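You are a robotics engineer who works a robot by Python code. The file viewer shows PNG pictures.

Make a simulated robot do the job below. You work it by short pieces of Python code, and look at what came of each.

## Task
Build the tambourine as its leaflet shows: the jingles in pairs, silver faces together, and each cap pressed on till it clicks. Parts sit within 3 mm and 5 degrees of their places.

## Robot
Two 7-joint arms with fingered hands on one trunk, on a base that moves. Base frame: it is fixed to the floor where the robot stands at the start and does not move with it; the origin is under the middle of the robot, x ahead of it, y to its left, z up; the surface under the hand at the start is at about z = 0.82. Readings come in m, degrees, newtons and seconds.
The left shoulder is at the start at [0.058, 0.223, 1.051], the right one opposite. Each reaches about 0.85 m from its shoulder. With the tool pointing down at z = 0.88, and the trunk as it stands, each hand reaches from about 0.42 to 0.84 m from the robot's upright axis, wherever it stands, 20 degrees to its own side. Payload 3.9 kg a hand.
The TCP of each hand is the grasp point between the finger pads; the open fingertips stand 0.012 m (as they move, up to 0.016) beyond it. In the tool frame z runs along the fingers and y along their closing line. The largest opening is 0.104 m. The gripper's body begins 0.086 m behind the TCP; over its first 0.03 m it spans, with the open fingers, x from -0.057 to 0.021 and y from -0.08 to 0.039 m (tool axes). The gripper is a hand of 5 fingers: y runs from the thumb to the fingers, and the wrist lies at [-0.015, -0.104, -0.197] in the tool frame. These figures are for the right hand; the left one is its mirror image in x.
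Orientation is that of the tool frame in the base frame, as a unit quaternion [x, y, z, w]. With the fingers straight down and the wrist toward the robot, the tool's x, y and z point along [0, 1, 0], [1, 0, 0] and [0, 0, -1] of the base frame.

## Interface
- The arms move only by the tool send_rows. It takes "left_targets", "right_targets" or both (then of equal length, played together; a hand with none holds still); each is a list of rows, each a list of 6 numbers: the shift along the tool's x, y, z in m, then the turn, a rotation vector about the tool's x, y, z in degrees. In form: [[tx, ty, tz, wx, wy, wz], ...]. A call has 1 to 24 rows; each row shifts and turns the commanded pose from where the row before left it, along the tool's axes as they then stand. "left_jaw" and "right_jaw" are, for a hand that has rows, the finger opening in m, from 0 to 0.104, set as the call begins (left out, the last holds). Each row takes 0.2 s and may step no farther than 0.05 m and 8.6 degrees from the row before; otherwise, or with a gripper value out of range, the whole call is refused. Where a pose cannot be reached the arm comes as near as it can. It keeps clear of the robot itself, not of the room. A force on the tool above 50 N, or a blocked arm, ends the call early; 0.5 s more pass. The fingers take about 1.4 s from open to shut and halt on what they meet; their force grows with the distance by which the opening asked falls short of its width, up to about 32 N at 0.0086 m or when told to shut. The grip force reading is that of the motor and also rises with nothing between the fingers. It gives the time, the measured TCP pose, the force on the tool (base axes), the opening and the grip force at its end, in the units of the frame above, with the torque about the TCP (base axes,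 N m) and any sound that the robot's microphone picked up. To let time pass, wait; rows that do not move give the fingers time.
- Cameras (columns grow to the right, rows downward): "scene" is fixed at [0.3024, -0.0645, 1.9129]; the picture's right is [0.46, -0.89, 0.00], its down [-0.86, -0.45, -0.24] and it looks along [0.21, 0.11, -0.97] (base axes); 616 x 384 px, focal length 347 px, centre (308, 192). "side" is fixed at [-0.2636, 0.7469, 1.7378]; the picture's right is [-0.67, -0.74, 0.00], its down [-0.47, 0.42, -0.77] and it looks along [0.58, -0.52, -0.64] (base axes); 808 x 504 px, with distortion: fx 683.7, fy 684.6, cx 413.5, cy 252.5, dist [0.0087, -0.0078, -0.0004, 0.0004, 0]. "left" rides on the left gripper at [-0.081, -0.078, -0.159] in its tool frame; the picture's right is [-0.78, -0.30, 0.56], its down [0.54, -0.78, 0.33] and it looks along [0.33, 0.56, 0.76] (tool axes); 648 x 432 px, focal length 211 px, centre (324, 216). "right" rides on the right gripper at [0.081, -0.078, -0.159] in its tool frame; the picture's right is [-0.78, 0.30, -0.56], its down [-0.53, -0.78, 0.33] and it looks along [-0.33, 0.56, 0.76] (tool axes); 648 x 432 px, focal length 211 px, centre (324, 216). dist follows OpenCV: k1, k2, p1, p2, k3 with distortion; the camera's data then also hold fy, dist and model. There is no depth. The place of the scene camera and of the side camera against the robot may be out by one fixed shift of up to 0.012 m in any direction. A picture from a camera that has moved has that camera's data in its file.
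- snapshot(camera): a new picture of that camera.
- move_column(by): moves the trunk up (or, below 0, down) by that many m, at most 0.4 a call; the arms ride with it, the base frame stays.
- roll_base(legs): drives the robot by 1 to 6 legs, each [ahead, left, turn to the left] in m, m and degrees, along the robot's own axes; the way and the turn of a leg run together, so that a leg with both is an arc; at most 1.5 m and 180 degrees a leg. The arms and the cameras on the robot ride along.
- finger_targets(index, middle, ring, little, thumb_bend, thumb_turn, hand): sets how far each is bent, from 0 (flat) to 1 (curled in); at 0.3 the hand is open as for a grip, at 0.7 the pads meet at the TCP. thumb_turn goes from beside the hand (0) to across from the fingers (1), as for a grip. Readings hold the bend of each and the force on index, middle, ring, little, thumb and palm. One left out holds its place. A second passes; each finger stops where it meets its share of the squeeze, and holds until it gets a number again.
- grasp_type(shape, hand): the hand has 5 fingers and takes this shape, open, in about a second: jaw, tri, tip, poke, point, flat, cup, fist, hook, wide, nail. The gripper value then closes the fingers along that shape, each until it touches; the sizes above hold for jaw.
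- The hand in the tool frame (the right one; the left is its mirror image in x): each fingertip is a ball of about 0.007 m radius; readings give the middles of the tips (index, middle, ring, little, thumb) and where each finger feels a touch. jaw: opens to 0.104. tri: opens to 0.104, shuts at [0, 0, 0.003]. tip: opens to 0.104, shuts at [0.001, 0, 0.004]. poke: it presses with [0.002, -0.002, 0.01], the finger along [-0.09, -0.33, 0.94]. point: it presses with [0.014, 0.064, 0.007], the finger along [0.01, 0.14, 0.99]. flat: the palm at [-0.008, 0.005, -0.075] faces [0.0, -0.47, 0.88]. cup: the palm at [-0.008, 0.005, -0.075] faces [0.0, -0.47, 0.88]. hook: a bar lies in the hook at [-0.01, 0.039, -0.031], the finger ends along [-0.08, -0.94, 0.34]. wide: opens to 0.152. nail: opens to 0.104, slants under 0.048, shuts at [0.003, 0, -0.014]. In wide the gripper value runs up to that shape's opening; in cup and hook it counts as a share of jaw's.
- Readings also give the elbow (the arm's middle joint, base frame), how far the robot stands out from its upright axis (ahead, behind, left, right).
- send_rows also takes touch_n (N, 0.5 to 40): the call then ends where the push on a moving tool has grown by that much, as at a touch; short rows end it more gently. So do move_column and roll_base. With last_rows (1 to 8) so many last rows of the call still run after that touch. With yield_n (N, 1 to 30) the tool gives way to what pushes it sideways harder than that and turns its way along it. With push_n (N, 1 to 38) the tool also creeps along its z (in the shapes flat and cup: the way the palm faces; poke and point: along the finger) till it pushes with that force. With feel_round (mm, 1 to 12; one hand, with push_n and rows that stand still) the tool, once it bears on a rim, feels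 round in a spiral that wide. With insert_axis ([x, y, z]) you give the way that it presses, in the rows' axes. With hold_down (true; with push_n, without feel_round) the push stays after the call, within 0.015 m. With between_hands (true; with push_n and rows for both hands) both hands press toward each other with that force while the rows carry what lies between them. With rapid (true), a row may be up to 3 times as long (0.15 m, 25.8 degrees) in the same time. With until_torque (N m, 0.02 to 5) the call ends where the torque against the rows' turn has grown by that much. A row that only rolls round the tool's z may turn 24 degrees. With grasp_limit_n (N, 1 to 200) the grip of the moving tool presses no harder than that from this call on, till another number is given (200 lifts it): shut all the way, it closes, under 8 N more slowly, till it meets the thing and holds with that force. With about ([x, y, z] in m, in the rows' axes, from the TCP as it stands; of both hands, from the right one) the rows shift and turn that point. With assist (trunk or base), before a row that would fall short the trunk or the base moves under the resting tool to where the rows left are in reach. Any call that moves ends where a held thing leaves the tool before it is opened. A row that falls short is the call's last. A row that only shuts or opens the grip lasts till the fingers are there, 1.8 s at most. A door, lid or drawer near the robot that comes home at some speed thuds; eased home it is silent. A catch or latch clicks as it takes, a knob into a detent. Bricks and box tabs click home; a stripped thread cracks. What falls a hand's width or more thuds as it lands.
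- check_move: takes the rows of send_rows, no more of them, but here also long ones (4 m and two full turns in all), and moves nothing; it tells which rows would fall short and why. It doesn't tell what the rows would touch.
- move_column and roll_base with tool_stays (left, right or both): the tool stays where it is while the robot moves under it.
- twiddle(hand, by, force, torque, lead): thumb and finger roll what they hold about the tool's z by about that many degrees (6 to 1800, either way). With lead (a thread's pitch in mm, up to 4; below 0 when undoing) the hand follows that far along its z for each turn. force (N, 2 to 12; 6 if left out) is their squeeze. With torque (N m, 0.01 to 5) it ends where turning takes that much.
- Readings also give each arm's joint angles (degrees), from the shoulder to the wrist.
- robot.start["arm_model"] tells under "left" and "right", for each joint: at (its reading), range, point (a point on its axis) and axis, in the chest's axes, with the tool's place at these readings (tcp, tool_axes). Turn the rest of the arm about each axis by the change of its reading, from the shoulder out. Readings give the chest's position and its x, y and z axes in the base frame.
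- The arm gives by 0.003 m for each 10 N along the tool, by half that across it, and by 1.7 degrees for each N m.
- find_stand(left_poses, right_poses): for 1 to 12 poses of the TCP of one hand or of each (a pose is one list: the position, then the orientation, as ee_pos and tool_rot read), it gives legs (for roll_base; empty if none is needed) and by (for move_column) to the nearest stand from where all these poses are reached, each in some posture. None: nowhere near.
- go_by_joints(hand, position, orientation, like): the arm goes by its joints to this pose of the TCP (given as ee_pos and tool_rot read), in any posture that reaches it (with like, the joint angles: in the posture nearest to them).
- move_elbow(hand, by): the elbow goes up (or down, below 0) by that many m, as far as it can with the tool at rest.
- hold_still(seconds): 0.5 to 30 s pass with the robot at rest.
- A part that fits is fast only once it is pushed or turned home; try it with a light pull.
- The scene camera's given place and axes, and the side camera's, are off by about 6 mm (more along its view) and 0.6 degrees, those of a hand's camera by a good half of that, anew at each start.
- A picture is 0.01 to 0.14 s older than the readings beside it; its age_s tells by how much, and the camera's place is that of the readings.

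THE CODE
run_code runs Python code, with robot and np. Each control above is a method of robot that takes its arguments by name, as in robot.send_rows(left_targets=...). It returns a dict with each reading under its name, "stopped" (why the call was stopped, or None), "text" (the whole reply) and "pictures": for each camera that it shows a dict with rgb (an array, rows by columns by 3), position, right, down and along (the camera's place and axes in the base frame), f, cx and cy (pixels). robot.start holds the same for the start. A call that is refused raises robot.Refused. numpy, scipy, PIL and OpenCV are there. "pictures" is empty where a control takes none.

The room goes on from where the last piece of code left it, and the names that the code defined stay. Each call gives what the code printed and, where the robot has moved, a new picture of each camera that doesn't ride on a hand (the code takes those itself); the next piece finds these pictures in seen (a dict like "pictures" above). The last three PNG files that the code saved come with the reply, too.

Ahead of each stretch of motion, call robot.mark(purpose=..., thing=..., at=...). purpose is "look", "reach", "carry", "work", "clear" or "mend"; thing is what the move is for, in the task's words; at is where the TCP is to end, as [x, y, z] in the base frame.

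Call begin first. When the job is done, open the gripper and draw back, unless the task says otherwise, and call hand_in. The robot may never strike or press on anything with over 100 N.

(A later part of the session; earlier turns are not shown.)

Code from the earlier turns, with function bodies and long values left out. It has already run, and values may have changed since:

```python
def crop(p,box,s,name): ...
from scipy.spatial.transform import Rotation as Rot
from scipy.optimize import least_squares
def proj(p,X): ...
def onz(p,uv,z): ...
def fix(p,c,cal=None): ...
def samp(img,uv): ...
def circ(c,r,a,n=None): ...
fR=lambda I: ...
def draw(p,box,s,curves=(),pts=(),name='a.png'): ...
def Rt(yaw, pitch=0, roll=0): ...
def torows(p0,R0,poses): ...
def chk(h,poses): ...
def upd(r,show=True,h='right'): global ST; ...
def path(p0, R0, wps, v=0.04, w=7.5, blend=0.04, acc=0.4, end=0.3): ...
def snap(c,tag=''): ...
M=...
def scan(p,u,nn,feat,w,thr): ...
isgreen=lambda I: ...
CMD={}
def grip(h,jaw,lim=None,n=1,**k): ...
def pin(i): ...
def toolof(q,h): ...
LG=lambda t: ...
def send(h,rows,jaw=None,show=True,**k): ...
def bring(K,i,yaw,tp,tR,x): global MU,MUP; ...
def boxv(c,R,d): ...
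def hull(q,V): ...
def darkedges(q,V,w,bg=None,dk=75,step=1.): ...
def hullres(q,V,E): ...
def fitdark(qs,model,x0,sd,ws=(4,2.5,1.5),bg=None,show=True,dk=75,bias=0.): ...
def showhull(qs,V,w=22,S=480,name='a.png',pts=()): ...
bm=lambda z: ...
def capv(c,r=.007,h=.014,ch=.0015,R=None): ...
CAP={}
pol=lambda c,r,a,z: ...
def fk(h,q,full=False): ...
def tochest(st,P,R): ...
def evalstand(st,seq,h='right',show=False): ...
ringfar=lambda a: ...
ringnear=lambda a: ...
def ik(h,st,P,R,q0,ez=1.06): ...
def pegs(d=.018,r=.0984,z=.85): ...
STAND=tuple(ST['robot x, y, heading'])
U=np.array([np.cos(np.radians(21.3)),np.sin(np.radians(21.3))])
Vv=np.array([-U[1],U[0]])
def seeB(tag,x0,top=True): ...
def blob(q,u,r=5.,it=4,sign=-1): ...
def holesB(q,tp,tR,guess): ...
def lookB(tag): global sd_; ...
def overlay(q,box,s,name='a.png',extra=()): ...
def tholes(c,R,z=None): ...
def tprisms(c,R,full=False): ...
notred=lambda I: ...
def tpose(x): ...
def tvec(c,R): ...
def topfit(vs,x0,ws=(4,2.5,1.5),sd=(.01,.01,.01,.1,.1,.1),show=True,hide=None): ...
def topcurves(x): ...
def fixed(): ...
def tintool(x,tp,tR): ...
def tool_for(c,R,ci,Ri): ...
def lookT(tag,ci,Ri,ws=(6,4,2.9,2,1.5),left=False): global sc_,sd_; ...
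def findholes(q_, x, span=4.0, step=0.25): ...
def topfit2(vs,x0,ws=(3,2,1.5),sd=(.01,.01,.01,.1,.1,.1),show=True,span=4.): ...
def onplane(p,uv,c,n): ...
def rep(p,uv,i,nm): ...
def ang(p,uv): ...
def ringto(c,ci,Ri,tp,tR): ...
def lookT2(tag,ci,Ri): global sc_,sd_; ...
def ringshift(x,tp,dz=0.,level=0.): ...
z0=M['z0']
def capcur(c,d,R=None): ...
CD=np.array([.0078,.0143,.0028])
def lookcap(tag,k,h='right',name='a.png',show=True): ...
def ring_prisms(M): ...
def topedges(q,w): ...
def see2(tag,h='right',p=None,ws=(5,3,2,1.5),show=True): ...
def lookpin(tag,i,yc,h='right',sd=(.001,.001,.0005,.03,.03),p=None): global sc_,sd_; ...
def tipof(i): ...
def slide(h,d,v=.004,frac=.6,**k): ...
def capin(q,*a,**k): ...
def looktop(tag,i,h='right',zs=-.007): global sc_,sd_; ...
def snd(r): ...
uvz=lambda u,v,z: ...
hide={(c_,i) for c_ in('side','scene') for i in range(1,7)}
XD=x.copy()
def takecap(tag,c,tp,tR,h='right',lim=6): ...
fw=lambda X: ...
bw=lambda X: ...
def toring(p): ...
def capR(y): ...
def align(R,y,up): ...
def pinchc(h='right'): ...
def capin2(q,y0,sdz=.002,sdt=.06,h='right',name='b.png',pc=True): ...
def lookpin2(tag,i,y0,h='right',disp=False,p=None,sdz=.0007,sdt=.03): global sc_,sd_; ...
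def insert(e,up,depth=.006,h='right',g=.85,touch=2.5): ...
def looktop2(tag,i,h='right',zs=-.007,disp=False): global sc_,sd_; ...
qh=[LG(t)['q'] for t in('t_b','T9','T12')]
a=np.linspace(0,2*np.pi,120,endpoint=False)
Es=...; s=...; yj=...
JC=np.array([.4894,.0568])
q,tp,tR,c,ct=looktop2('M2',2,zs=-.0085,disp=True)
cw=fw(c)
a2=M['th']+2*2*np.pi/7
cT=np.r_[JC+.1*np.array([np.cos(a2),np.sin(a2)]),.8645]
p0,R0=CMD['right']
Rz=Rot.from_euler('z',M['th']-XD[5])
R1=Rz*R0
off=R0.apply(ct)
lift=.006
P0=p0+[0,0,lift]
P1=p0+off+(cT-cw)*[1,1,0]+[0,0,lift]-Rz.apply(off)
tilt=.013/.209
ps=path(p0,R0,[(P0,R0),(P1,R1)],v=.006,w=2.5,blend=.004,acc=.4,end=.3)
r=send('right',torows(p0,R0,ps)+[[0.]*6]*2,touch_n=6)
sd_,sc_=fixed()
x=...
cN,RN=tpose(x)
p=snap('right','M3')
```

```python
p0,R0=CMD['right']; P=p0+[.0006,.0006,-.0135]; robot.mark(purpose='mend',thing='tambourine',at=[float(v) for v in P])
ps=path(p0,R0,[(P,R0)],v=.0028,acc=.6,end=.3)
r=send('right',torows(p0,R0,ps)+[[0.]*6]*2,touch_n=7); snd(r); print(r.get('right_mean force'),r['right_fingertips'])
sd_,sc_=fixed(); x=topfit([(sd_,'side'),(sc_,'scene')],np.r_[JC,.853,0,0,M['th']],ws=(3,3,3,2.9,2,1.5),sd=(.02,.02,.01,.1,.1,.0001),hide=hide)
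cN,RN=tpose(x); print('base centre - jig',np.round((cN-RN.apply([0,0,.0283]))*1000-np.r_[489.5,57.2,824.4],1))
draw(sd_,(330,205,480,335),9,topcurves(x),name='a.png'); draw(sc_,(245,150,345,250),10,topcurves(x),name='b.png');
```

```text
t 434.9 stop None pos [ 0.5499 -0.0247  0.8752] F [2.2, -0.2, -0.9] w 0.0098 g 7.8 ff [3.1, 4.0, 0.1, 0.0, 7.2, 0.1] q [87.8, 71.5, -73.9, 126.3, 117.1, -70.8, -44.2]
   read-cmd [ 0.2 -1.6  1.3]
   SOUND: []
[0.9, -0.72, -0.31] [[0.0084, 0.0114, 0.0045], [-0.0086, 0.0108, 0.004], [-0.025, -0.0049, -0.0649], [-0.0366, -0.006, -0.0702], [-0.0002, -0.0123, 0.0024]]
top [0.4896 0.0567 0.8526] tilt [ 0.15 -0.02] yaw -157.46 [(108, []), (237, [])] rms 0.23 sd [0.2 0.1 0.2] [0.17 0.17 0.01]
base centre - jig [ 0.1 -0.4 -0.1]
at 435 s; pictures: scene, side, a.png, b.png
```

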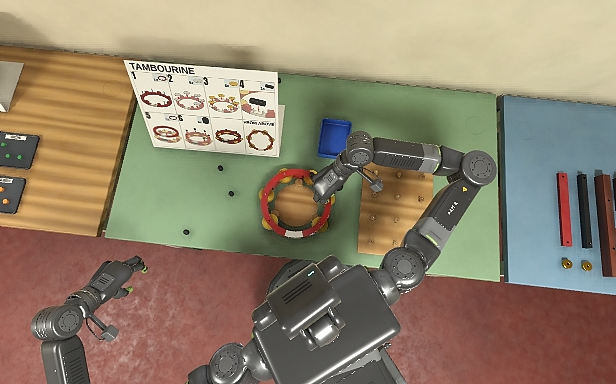

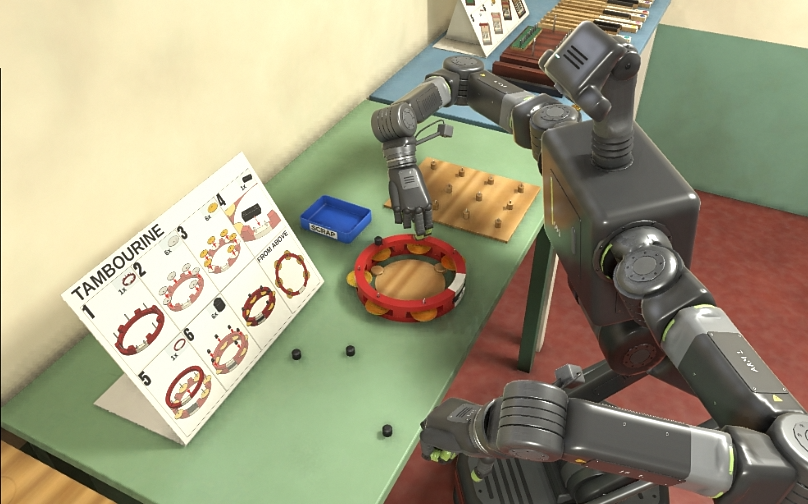

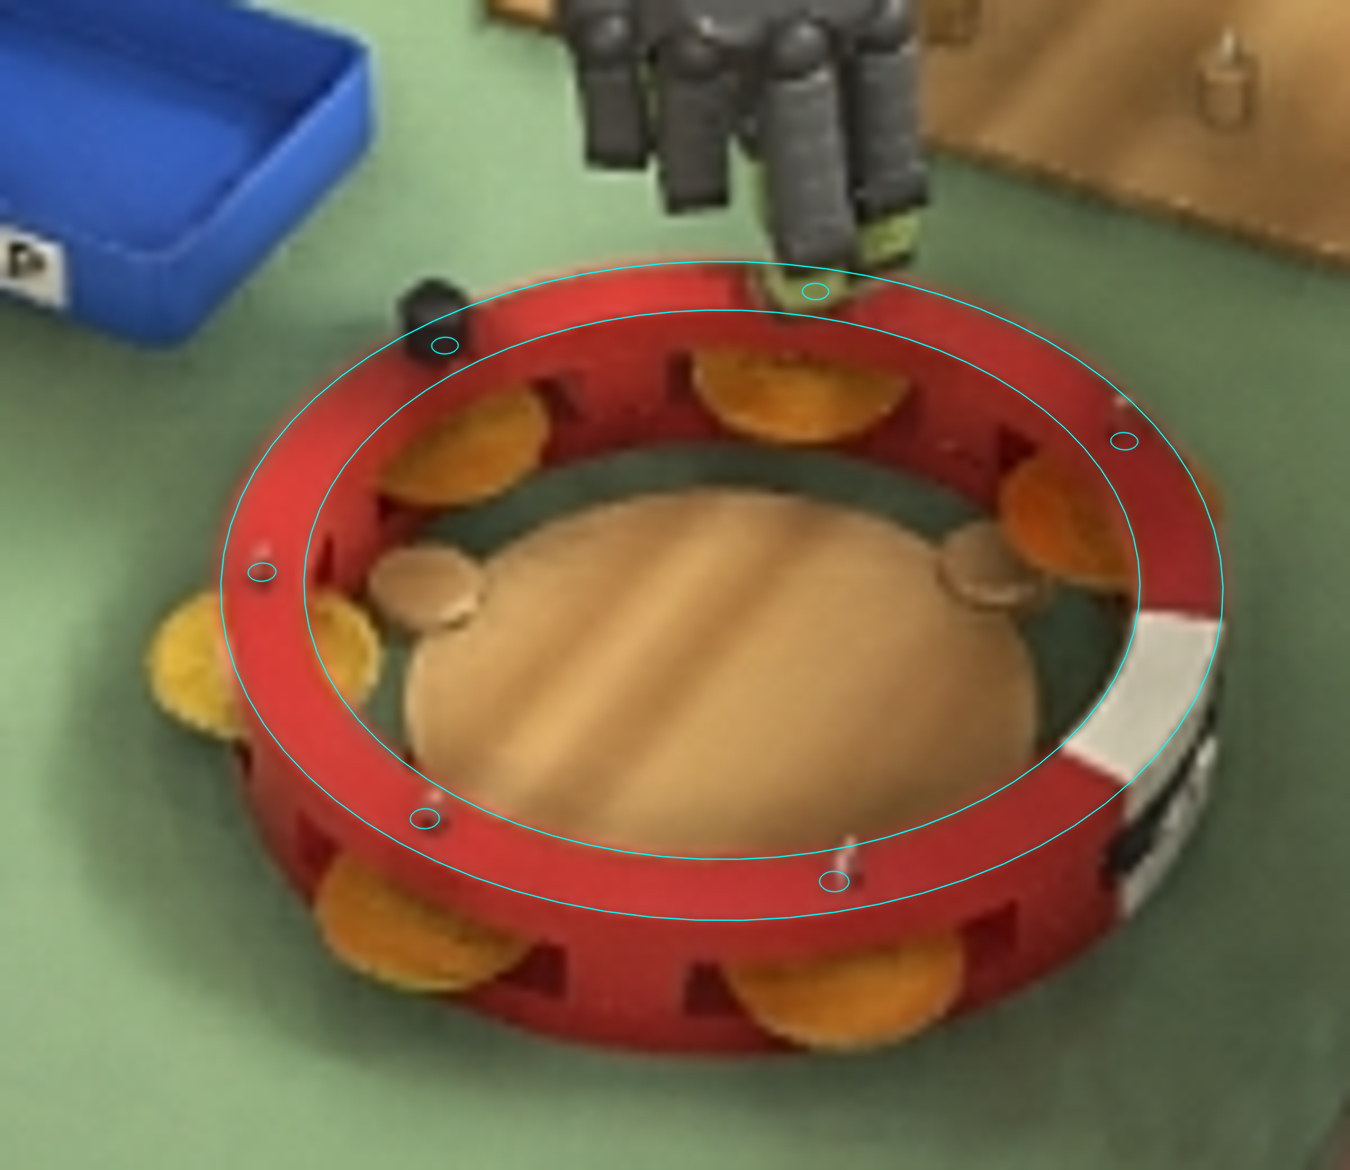

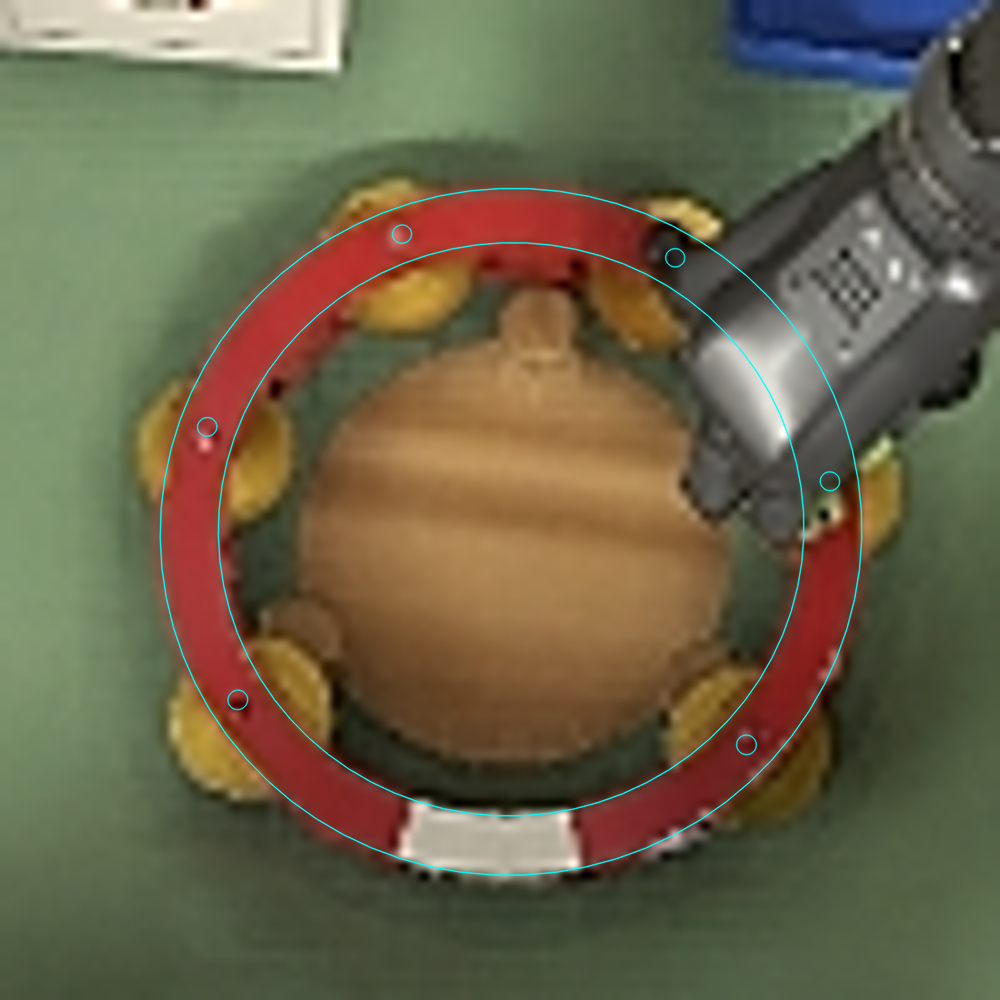

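```python
def whiteyaw(z,c):
    # angles of the white section's two ends on the top face
    a=np.radians(np.arange(-24,24.01,.1)); out=[]
    for r_ in(.095,.1,.104):
        I=samp(z['rgb'],proj(z,np.c_[c[0]+r_*np.cos(M['th']+a),c[1]+r_*np.sin(M['th']+a),np.full(len(a),.864)]))[:,1]; lo,hi=np.percentile(I,[8,85]); w=np.clip(((I-lo)/(hi-lo)-.2)/.6,0,1); out.append((w*a).sum()/w.sum())
    return M['th']+np.mean(out)
def refit(apply=True):
    x=topfit([(sd_,'side'),(sc_,'scene')],np.r_[M['ux'],M['uy'],.8527,0,0,M['th']],ws=(3,2.9,2,1.5),sd=(.02,.02,.01,.1,.1,.0001),hide=hide,show=False); t=whiteyaw(sd_,x)
    print('ring',np.round(x[:3],4),'tilt',np.round(np.degrees(x[3:5]),2),'shift',np.round((x[:2]-[M['ux'],M['uy']])*1000,1),'white yaw side/scene',np.round(np.degrees([t,whiteyaw(sc_,x)]),2),'model',round(np.degrees(M['th']),2))
    if apply: M['cx'],M['cy']=M['ux'],M['uy']=x[:2]; M['th']=t
    return x
p0,R0=CMD['right']; robot.mark(purpose='clear',thing='tambourine',at=[float(v) for v in p0+[0,0,.018]])
r=grip('right',.026); sd_,sc_=fixed(); refit()
r=send('right',torows(p0,R0,[(p0+[0,0,z_],R0) for z_ in(.005,.012,.019)]))
NEST=np.array([-.0003,.0025,.0195]); Rn=Rt(150); Pn=tipof(3)-[0,0,.0067-.005]-Rn.apply(NEST)-[.001,-.001,0]; p0,R0=CMD['right']
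ps=path(p0,R0,[((p0+Pn)/2+[0,0,.008],Rn),(Pn,Rn)],v=.022,w=5,blend=.04,acc=.5,end=.25); print(len(ps))
robot.mark(purpose='reach',thing='cap',at=[float(v) for v in Pn])
r=send('right',torows(p0,R0,ps)+[[0.]*6],0.,grasp_limit_n=12); snd(r)
q,tp,tR,c,ct=looktop2('C5g',3,zs=-.0067); refit(False); print('pinch',pinchc()*1000)
```

```text
t 437.1 stop None pos [ 0.5499 -0.0245  0.874 ] F [0.6, -0.2, 0.1] w 0.0259 g 0.0 ff [0.1, 0.1, 0.1, 0.0, 0.0, 0.0] q [87.6, 71.4, -74.0, 126.3, 117.0, -70.7, -44.3]
   read-cmd [ 0.2 -1.4  0.1]
   tips [0.0091, 0.0194, 0.0043] [-0.0091, 0.0202, 0.0043] [0.0002, -0.0216, 0.0028] []
ring [0.4896 0.0567 0.8526] tilt [ 0.17 -0.03] shift [-1.2 -1.5] white yaw side/scene [-155.89 -155.78] model -157.46
t 438.2 stop None pos [ 0.5489 -0.0244  0.8934] F [0.2, -0.8, -0.6] w 0.0259 g 0.0 ff [0.0, 0.1, 0.0, 0.1, 0.0, 0.0] q [89.4, 71.2, -72.2, 126.0, 119.0, -72.8, -42.8]
   read-cmd [-0.8 -1.3  0.5]
6
t 440.2 stop None pos [0.5895 0.052  0.8916] F [-0.3, 0.0, 0.4] w 0.0 g 11.9 ff [0.0, 0.0, 0.0, 0.1, 0.1, 0.0] q [90.8, 61.4, -73.7, 111.0, 115.2, -73.2, -45.6]
   read-cmd [-1.1 -1.4  0.8]
   SOUND: []
see2 255 36 rms 0.19 shift [-1.2 -0.3  0.2] turn [ 0.07  0.09 -0.07]
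cap-tip [-0.1 -0.2 -6.8] gap 2.2 cap in tool [ 0.3  2.2 25. ] [[0.009, 0.0055, 0.0031], [-0.0088, 0.0033, 0.004]] [-0.0001, -0.002, 0.0021]
ring [0.4895 0.0567 0.8527] tilt [0.1 0. ] shift [-0.1  0. ] white yaw side/scene [-155.84 -155.73] model -155.89
pinch [-0.5821 10.2916 -0.0333]
at 440 s; pictures: scene, side, a.png
```

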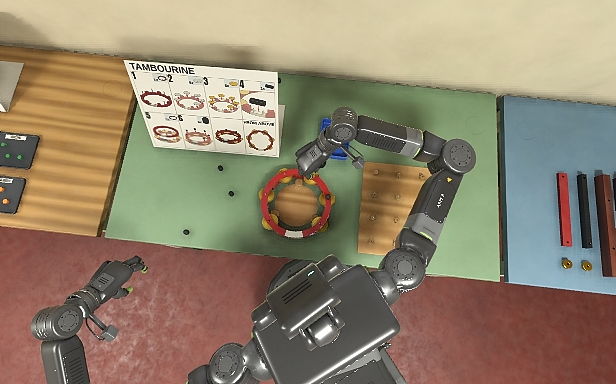

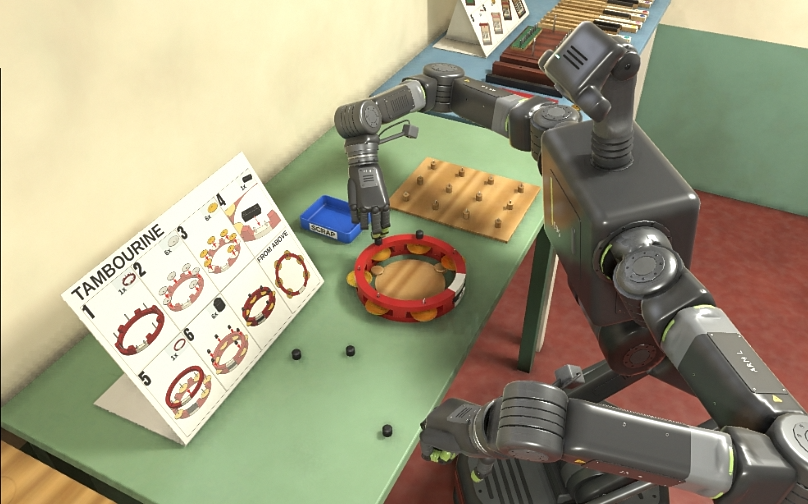

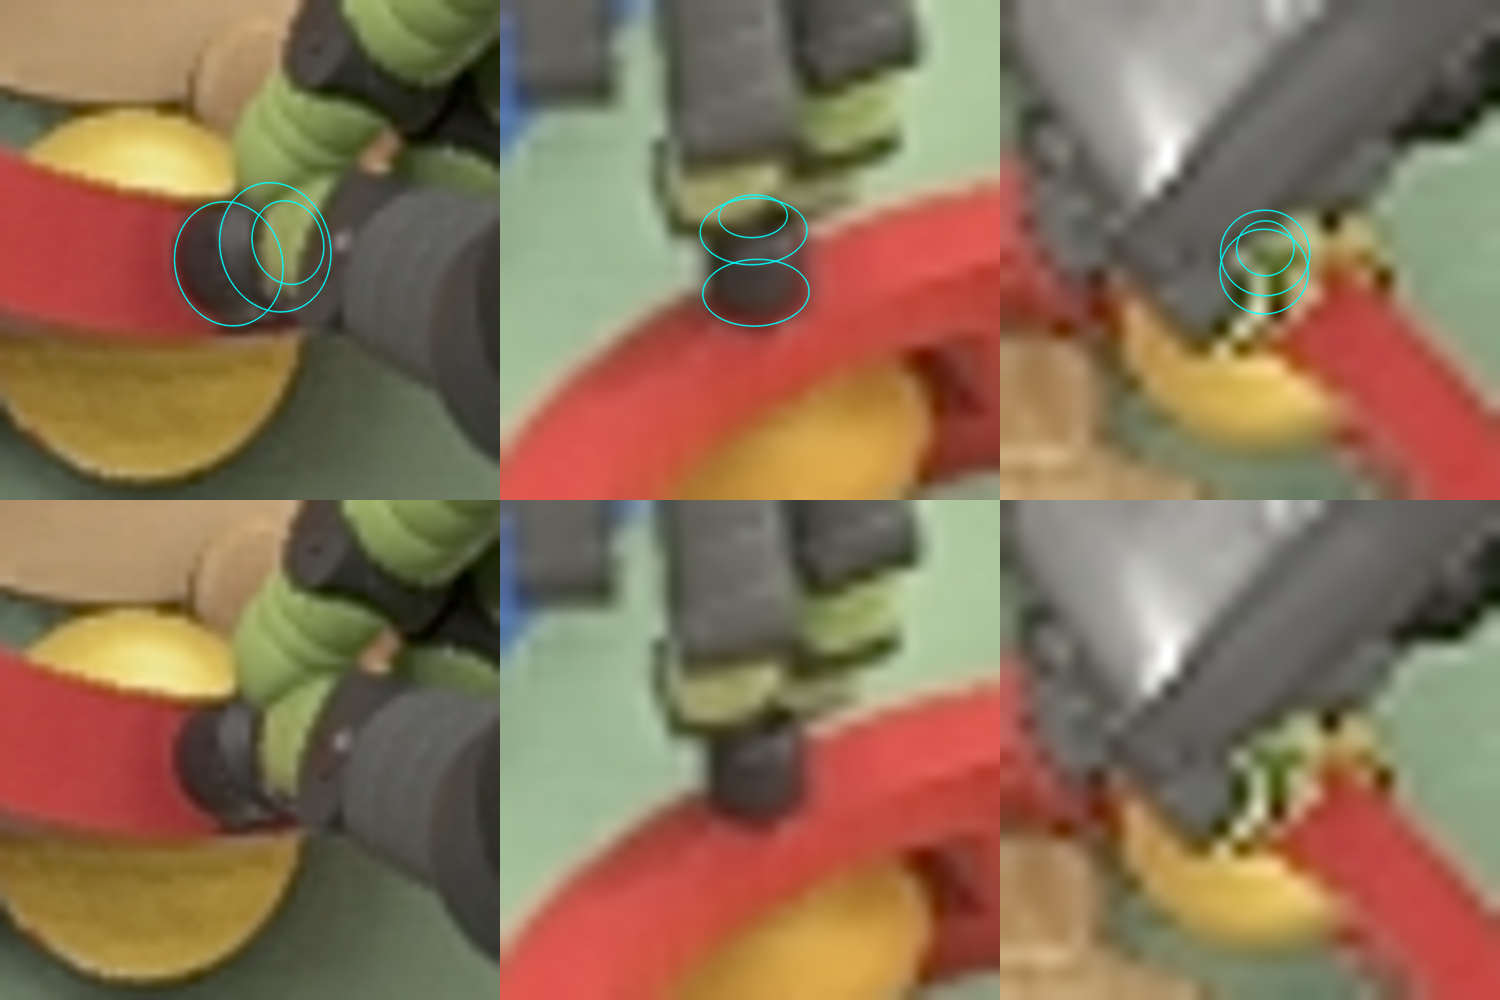

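```python
def press(ct,h='right',N=20,tot=None):
    p0,R0=CMD[h]; free=max(ct[2]-.0205,0); tot=free+.0135 if tot is None else tot; d=R0.apply(ct-NEST)*[1,1,0]*.7
    robot.mark(purpose='work',thing='cap',at=[float(v) for v in p0+d-[0,0,free+.003]])
    zs=np.linspace(0,tot,int(np.ceil(tot/.0017))+1)[1:]; r=send(h,torows(p0,R0,[(p0+d-[0,0,z_],R0) for z_ in zs]),touch_n=N); snd(r); print(len(zs),r[h+'_fingertips'][:2],r[h+'_fingertips'][4],r.get(h+'_touch')); return r
r=press(ct)
q,tp,tR,c,ct=looktop2('C5h',3,zs=-.008); refit(False);
```

```text
t 443.0 stop stopped in row 11 (right hand): the force on the tool changed by as much as was asked; the commanded pose now lies on the row's line, as far along as the tool got pos [0.5899 0.0544 0.8856] F [-0.4, 1.4, 2.8] w 0.0 g 5.1 ff [0.0, 0.0, 0.0, 0.0, 0.1, 0.0] q [89.8, 61.2, -73.5, 110.6, 114.6, -72.9, -46.2]
   read-cmd [0. 0. 0.]
   SOUND: ['heard: snap']
11 [[0.0073, 0.0067, 0.0029], [-0.0079, 0.0031, 0.0044]] [0.0001, -0.0026, 0.0021] None
see2 249 39 rms 0.2 shift [-1.7  0.2  0.1] turn [ 0.05  0.02 -0.06]
cap-tip [-0.2 -0.1 -8.8] gap 0.3 cap in tool [ 2.6  2.6 21. ] [[0.0073, 0.0067, 0.0029], [-0.0079, 0.0031, 0.0044]] [0.0001, -0.0026, 0.0021]
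ring [0.4895 0.0567 0.8526] tilt [0.12 0.01] shift [-0.1  0. ] white yaw side/scene [-155.85 -155.74] model -155.89
at 443 s; pictures: scene, side, a.png
```

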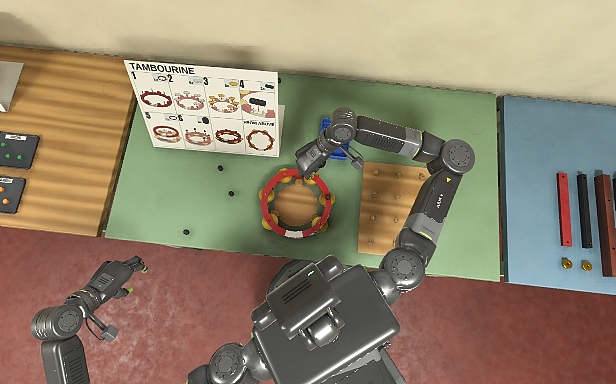

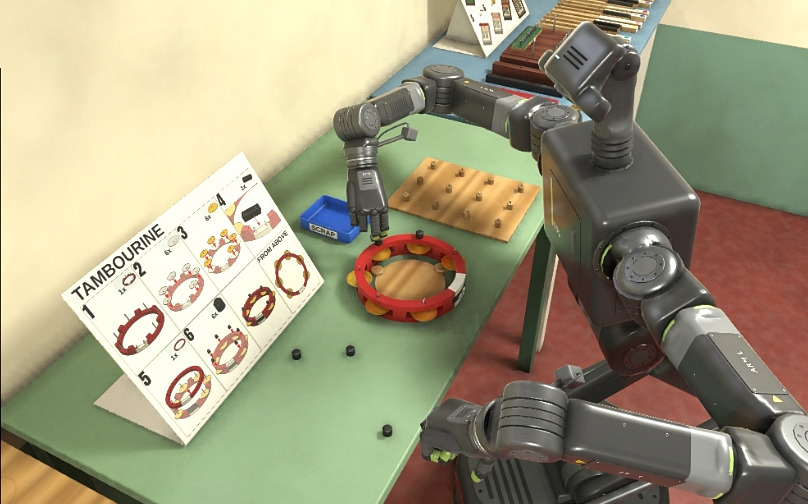

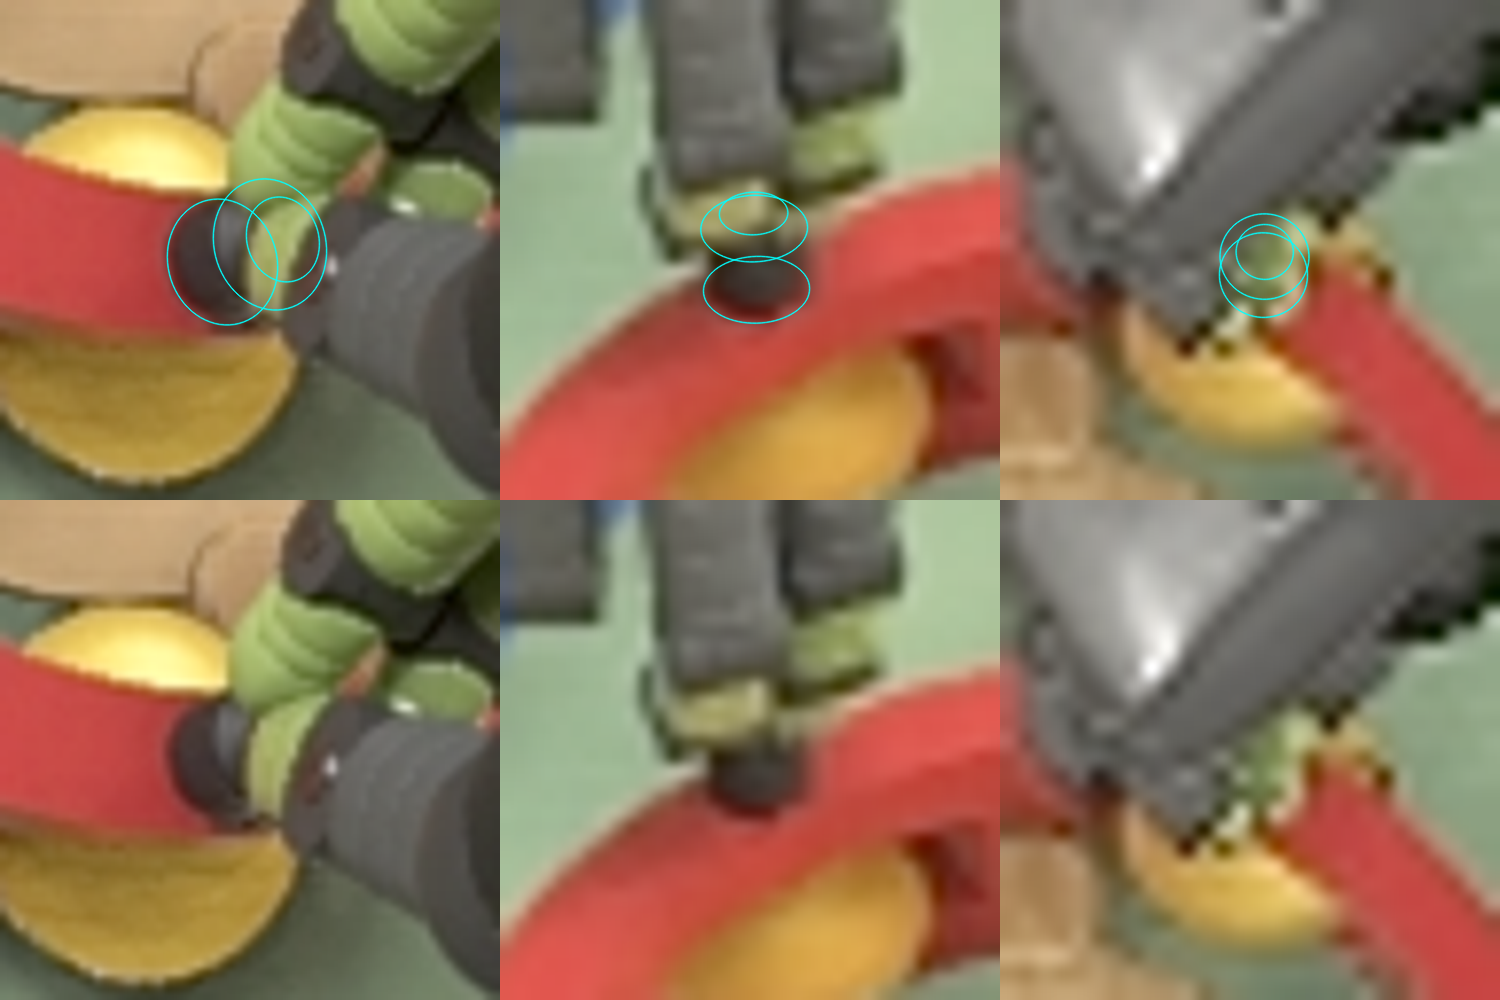

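```python
Rk=Rt(111,0,-30); Ps=uvz(.885,-.14,.895); p0,R0=CMD['right']
ps=path(p0,R0,[(p0+[0,0,.03],R0),(uvz(.78,-.17,.91),Rt(122,0,-22)),(Ps,Rk)],v=.04,w=7,blend=.04,acc=.25,end=.25); print(len(ps),chk('right',ps)[:25])
print(evalstand(STAND,[('s',(Ps,Rk)),('h',(np.r_[CAP[6][:2],.855],Rk)),('g',(np.r_[CAP[6][:2],.835],Rk))],'right',True))
print([(y,round(evalstand(STAND,[('a',(pin(4)+[0,0,.02],Rt(y,0,-30))),('b',(pin(4),Rt(y,0,-30)))],'right')[0])) for y in range(105,181,15)])
robot.mark(purpose='reach',thing='cap',at=[float(v) for v in np.r_[CAP[6][:2],.835]])
r=send('right',torows(p0,R0,ps)); snd(r)
r=upd(robot.grasp_type(shape='tip',hand='right'),True,'right'); print(r['right_fingertips'])
p=snap('right','C6s'); q=fix(p,'right'); sd_,sc_=fixed(); refit(False); crop(q,(0,0,648,432),2,'a.png'); crop(sd_,(200,90,480,335),5,'b.png')
```

```text
12 every row is in reach
rig
s [ 97.  53. -82.  74.  87. -49. -44.] err 0.0 margin 65 wrist(chest) [ 0.53 -0.39  0.1 ] elbow [ 0.75 -0.23  1.05]
h [ 96.  27. -87.  41.  93. -43. -53.] err 0.0 margin 39 wrist(chest) [ 0.63 -0.3   0.08] elbow [ 0.69 -0.09  1.04]
g [ 95.  27. -90.  40.  96. -40. -54.] err 0.0 margin 38 wrist(chest) [ 0.63 -0.3   0.06] elbow [ 0.69 -0.09  1.03]
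(np.float64(38.4883112959845), [('s', 65, 1), ('h', 39, 1), ('g', 38, 1)])
[(105, 11), (120, 11), (135, 14), (150, 19), (165, 26), (180, 34)]
t 445.9 stop None pos [0.8758 0.1952 0.8948] F [-0.2, 0.1, 0.1] w 0.0 g 12.0 ff [0.0, 0.0, 0.1, 0.0, 0.1, 0.0] q [92.1, 51.6, -74.7, 72.7, 83.1, -51.7, -44.0]
   read-cmd [ 0.4  4.2 -0.2]
   SOUND: []
t 446.9 stop None pos [0.876  0.1939 0.8938] F [-0.6, -0.4, -0.6] w 0.0985 g 0.0 ff [0.1, 0.1, 0.1, 0.0, 0.2, 0.0] q [92.0, 51.7, -74.7, 73.0, 82.8, -51.6, -43.8]
[[0.0032, 0.0569, 0.0035], [-0.01, -0.004, -0.0465], [-0.0249, -0.0061, -0.0582], [-0.0364, -0.008, -0.0635], [-0.0005, -0.0561, 0.0029]]
ring [0.4895 0.0567 0.8527] tilt [ 0.13 -0.01] shift [-0.1  0. ] white yaw side/scene [-155.84 -155.74] model -155.89
at 447 s; pictures: scene, side, a.png, b.png
```

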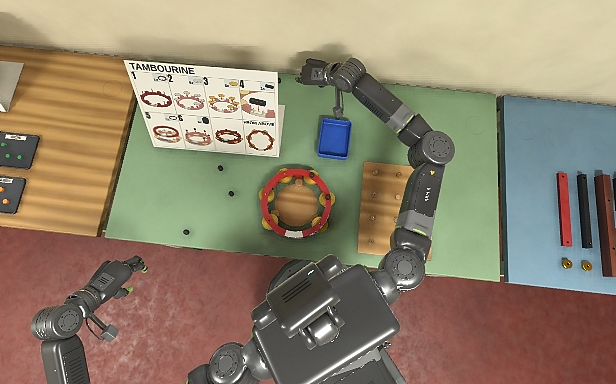

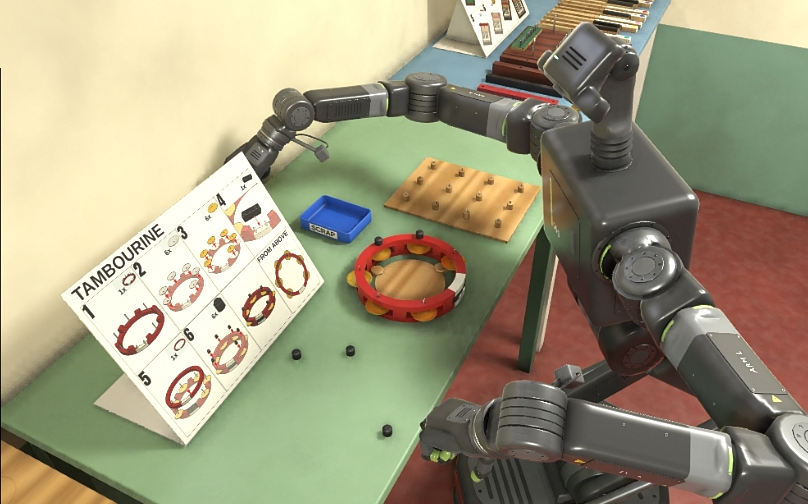

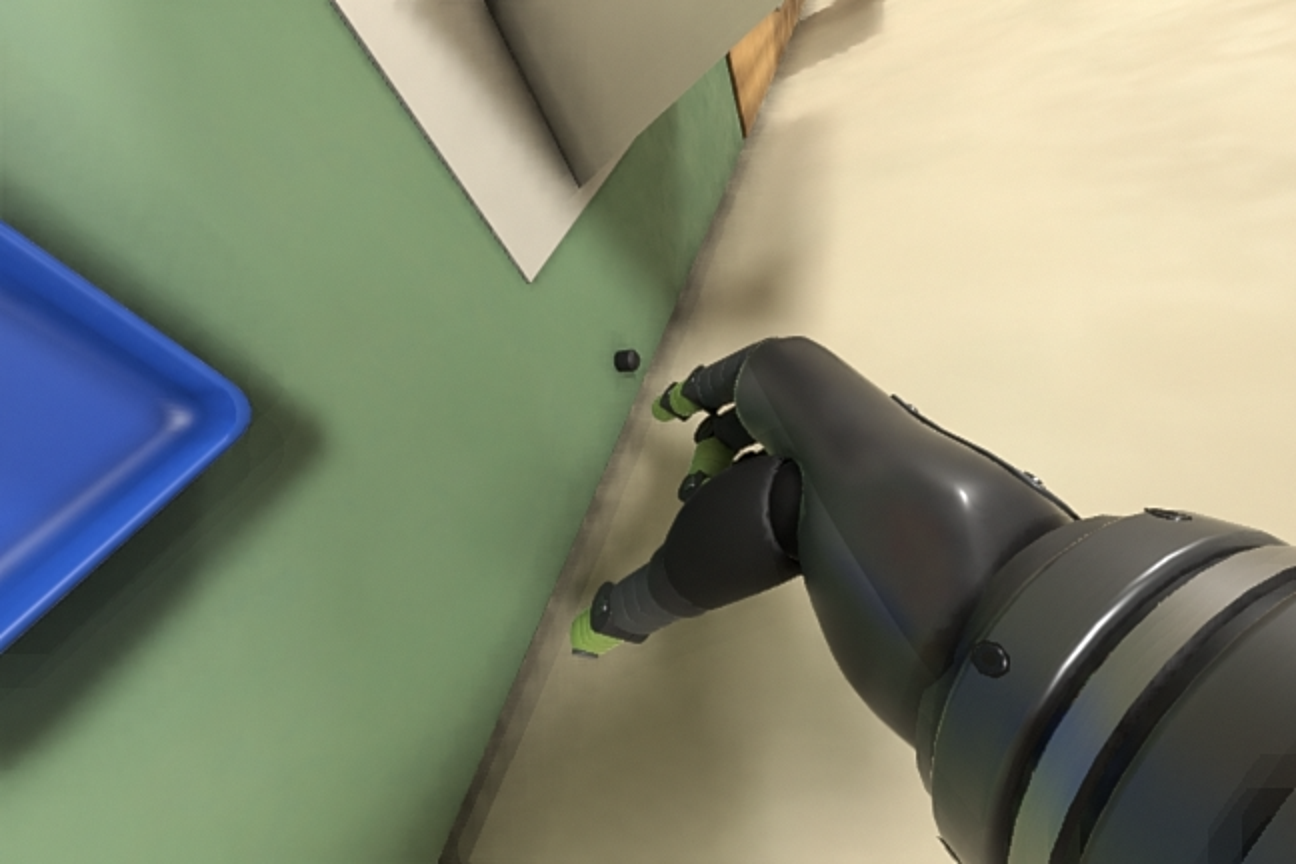

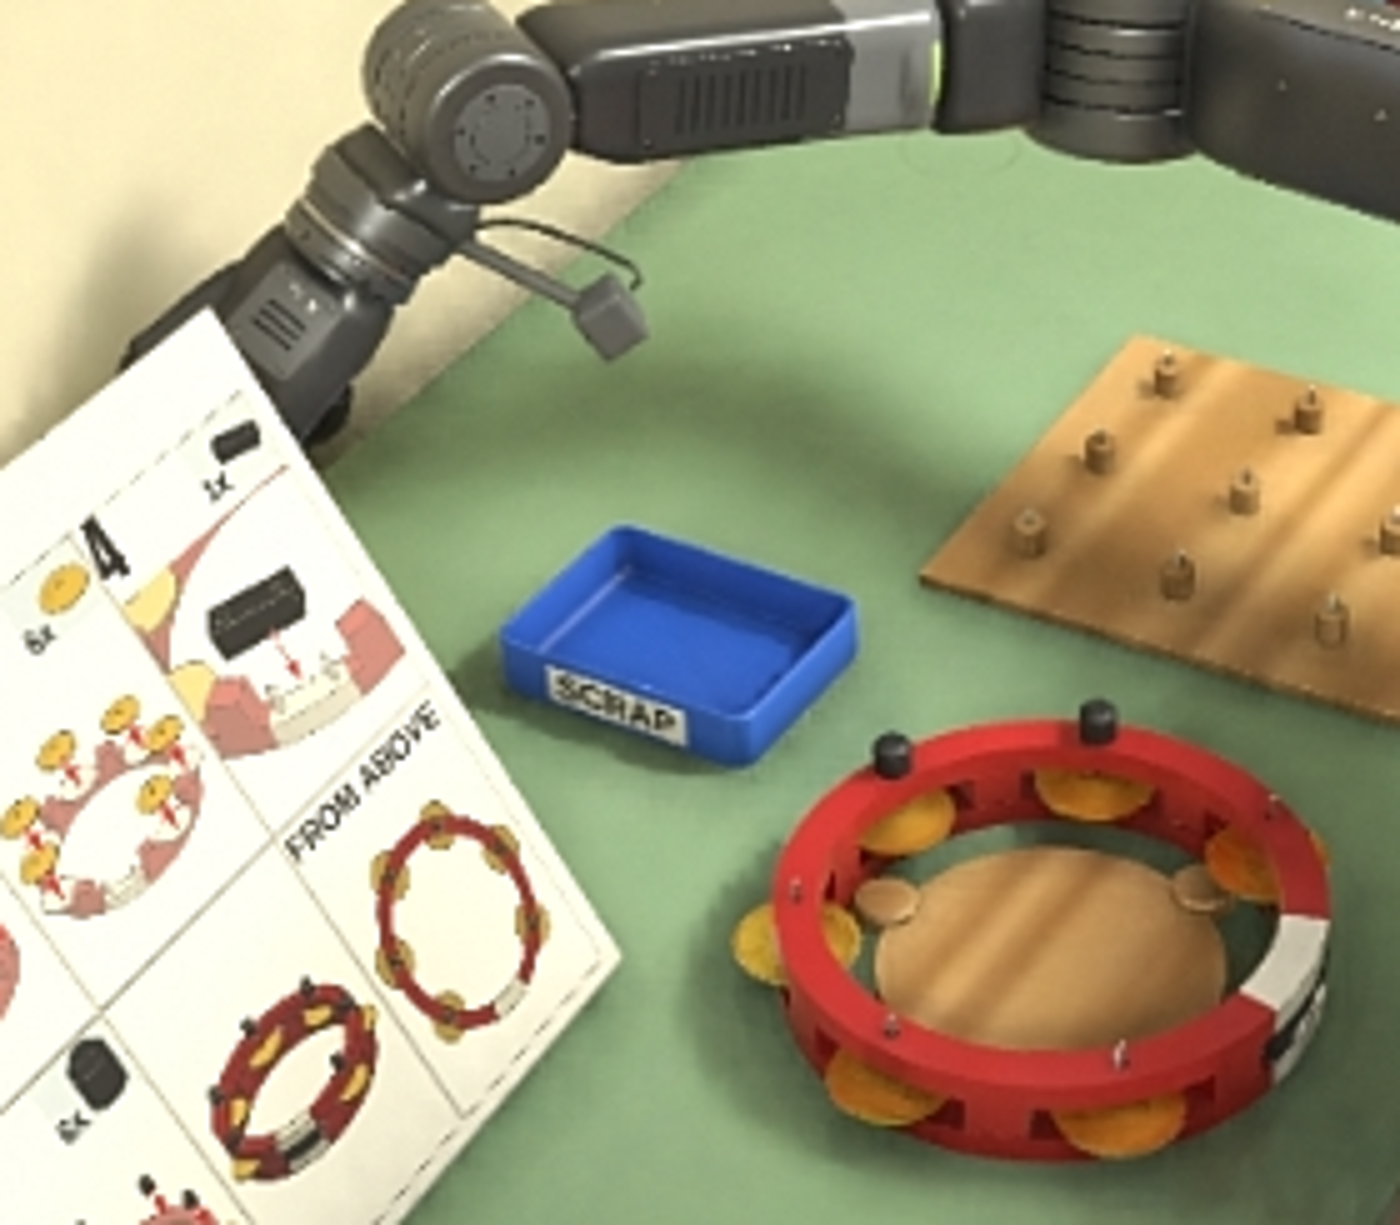

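```python
uv_=lambda X:np.round([X[:2]@U[:2],X[:2]@Vv[:2],X[2]],4)
print('wall',[uv_(onz(q,np.array(u)/2,z0)) for u in((745,138),(690,275),(645,372),(560,575))])
Xf=onz(q,np.array([582,187])/2,z0+.002); print('fin foot',uv_(Xf),'plate corner',uv_(onz(q,np.array([531,282])/2,z0+.002)))
Vn=np.r_[Vv[:2],0]; print('fin edge',[uv_(onplane(q,np.array(u)/2,Xf,Vn)) for u in((637,136),(728,55),(785,3))])
y=fitdark([q],lambda y:capv([y[0],y[1],z0],*CD),CAP[6][:2],[.01,.01],ws=(4,3,2,1.5),bg=isgreen); print(uv_(np.r_[y,z0]),uv_(np.r_[CAP[6][:2],z0])); tp,tR=toolof(q,'right'); print(tp-CMD['right'][0])
draw(q,(280,150,350,220),12,capcur(np.r_[y,z0],CD));
```

```text
wall [array([0.9376, 0.4769, 0.8244]), array([0.9432, 0.1521, 0.8244]), array([0.9385, 0.0104, 0.8244]), array([ 0.9402, -0.1569,  0.8244])]
fin foot [0.8082 0.0429 0.8264] plate corner [ 0.8193 -0.043   0.8264]
fin edge [array([0.7941, 0.0429, 0.8735]), array([0.7782, 0.0429, 0.9301]), array([0.7703, 0.0429, 0.957 ])]
fit [0.8496 0.3203] [54] rms 0.09 sd [0.2 0.3]
[ 0.9079 -0.0102  0.8244] [ 0.9115 -0.0105  0.8244]
[ 0.0003  0.0033 -0.0009]
at 447 s; pictures: a.png
```

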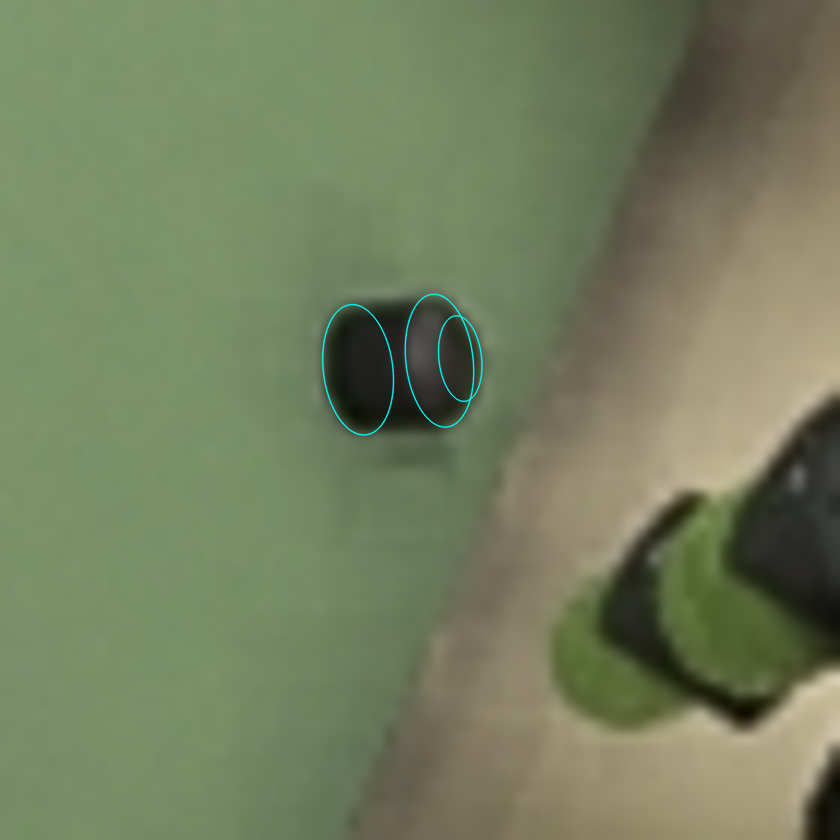

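```python
GT=np.array([.0003,.002,.0003]); CAP[6]=np.r_[(y+CAP[6][:2])/2,CD]; Un=np.r_[U[:2],0]
Pk=np.r_[CAP[6][:2],z0+.0105+.022]-Rk.apply(GT)-Un*.006-[.001,.002,0]; p0,R0=CMD['right']
ps=path(p0,R0,[(Pk+[0,0,.014]-Vn*.025-Un*.004,Rk),(Pk,Rk)],v=.03,blend=.03,acc=.35,end=.2); print(len(ps))
robot.mark(purpose='reach',thing='cap',at=[float(v) for v in Pk])
r=send('right',torows(p0,R0,ps),.032); print(r['right_fingertips'])
q,tp,tR,c=lookcap('C6a',6); print('cap mid - pinch (u,v,z)',uv_(c+[0,0,.0105]-tp-tR.apply(GT))*1000); crop(q,(0,0,648,432),2,'b.png'); sd_,sc_=fixed(); crop(sc_,(260,50,340,130),10,'c.png')
```

```text
8
t 449.7 stop None pos [0.8469 0.3155 0.8574] F [-0.3, -0.5, -1.4] w 0.0315 g 0.0 ff [0.0, 0.0, 0.0, 0.1, 0.0, 0.1] q [91.9, 28.6, -76.2, 46.5, 81.6, -46.8, -48.5]
   read-cmd [1.3 0.7 0.1]
[[0.0001, 0.0231, 0.0045], [-0.01, -0.004, -0.0465], [-0.0247, -0.007, -0.0549], [-0.0373, -0.0075, -0.0621], [0.0002, -0.0246, 0.0032]]
fit [0.8476 0.3197] [60] rms 0.11 sd [0.1 0.1]
cap in tool [13.   3.8 28. ] tp [0.8465 0.3151 0.8551] vis-cmd [ 0.9  0.3 -2.2]
cap mid - pinch (u,v,z) [  2.8   1.8 -19.8]
at 450 s; pictures: scene, side, a.png, b.png, c.png
```

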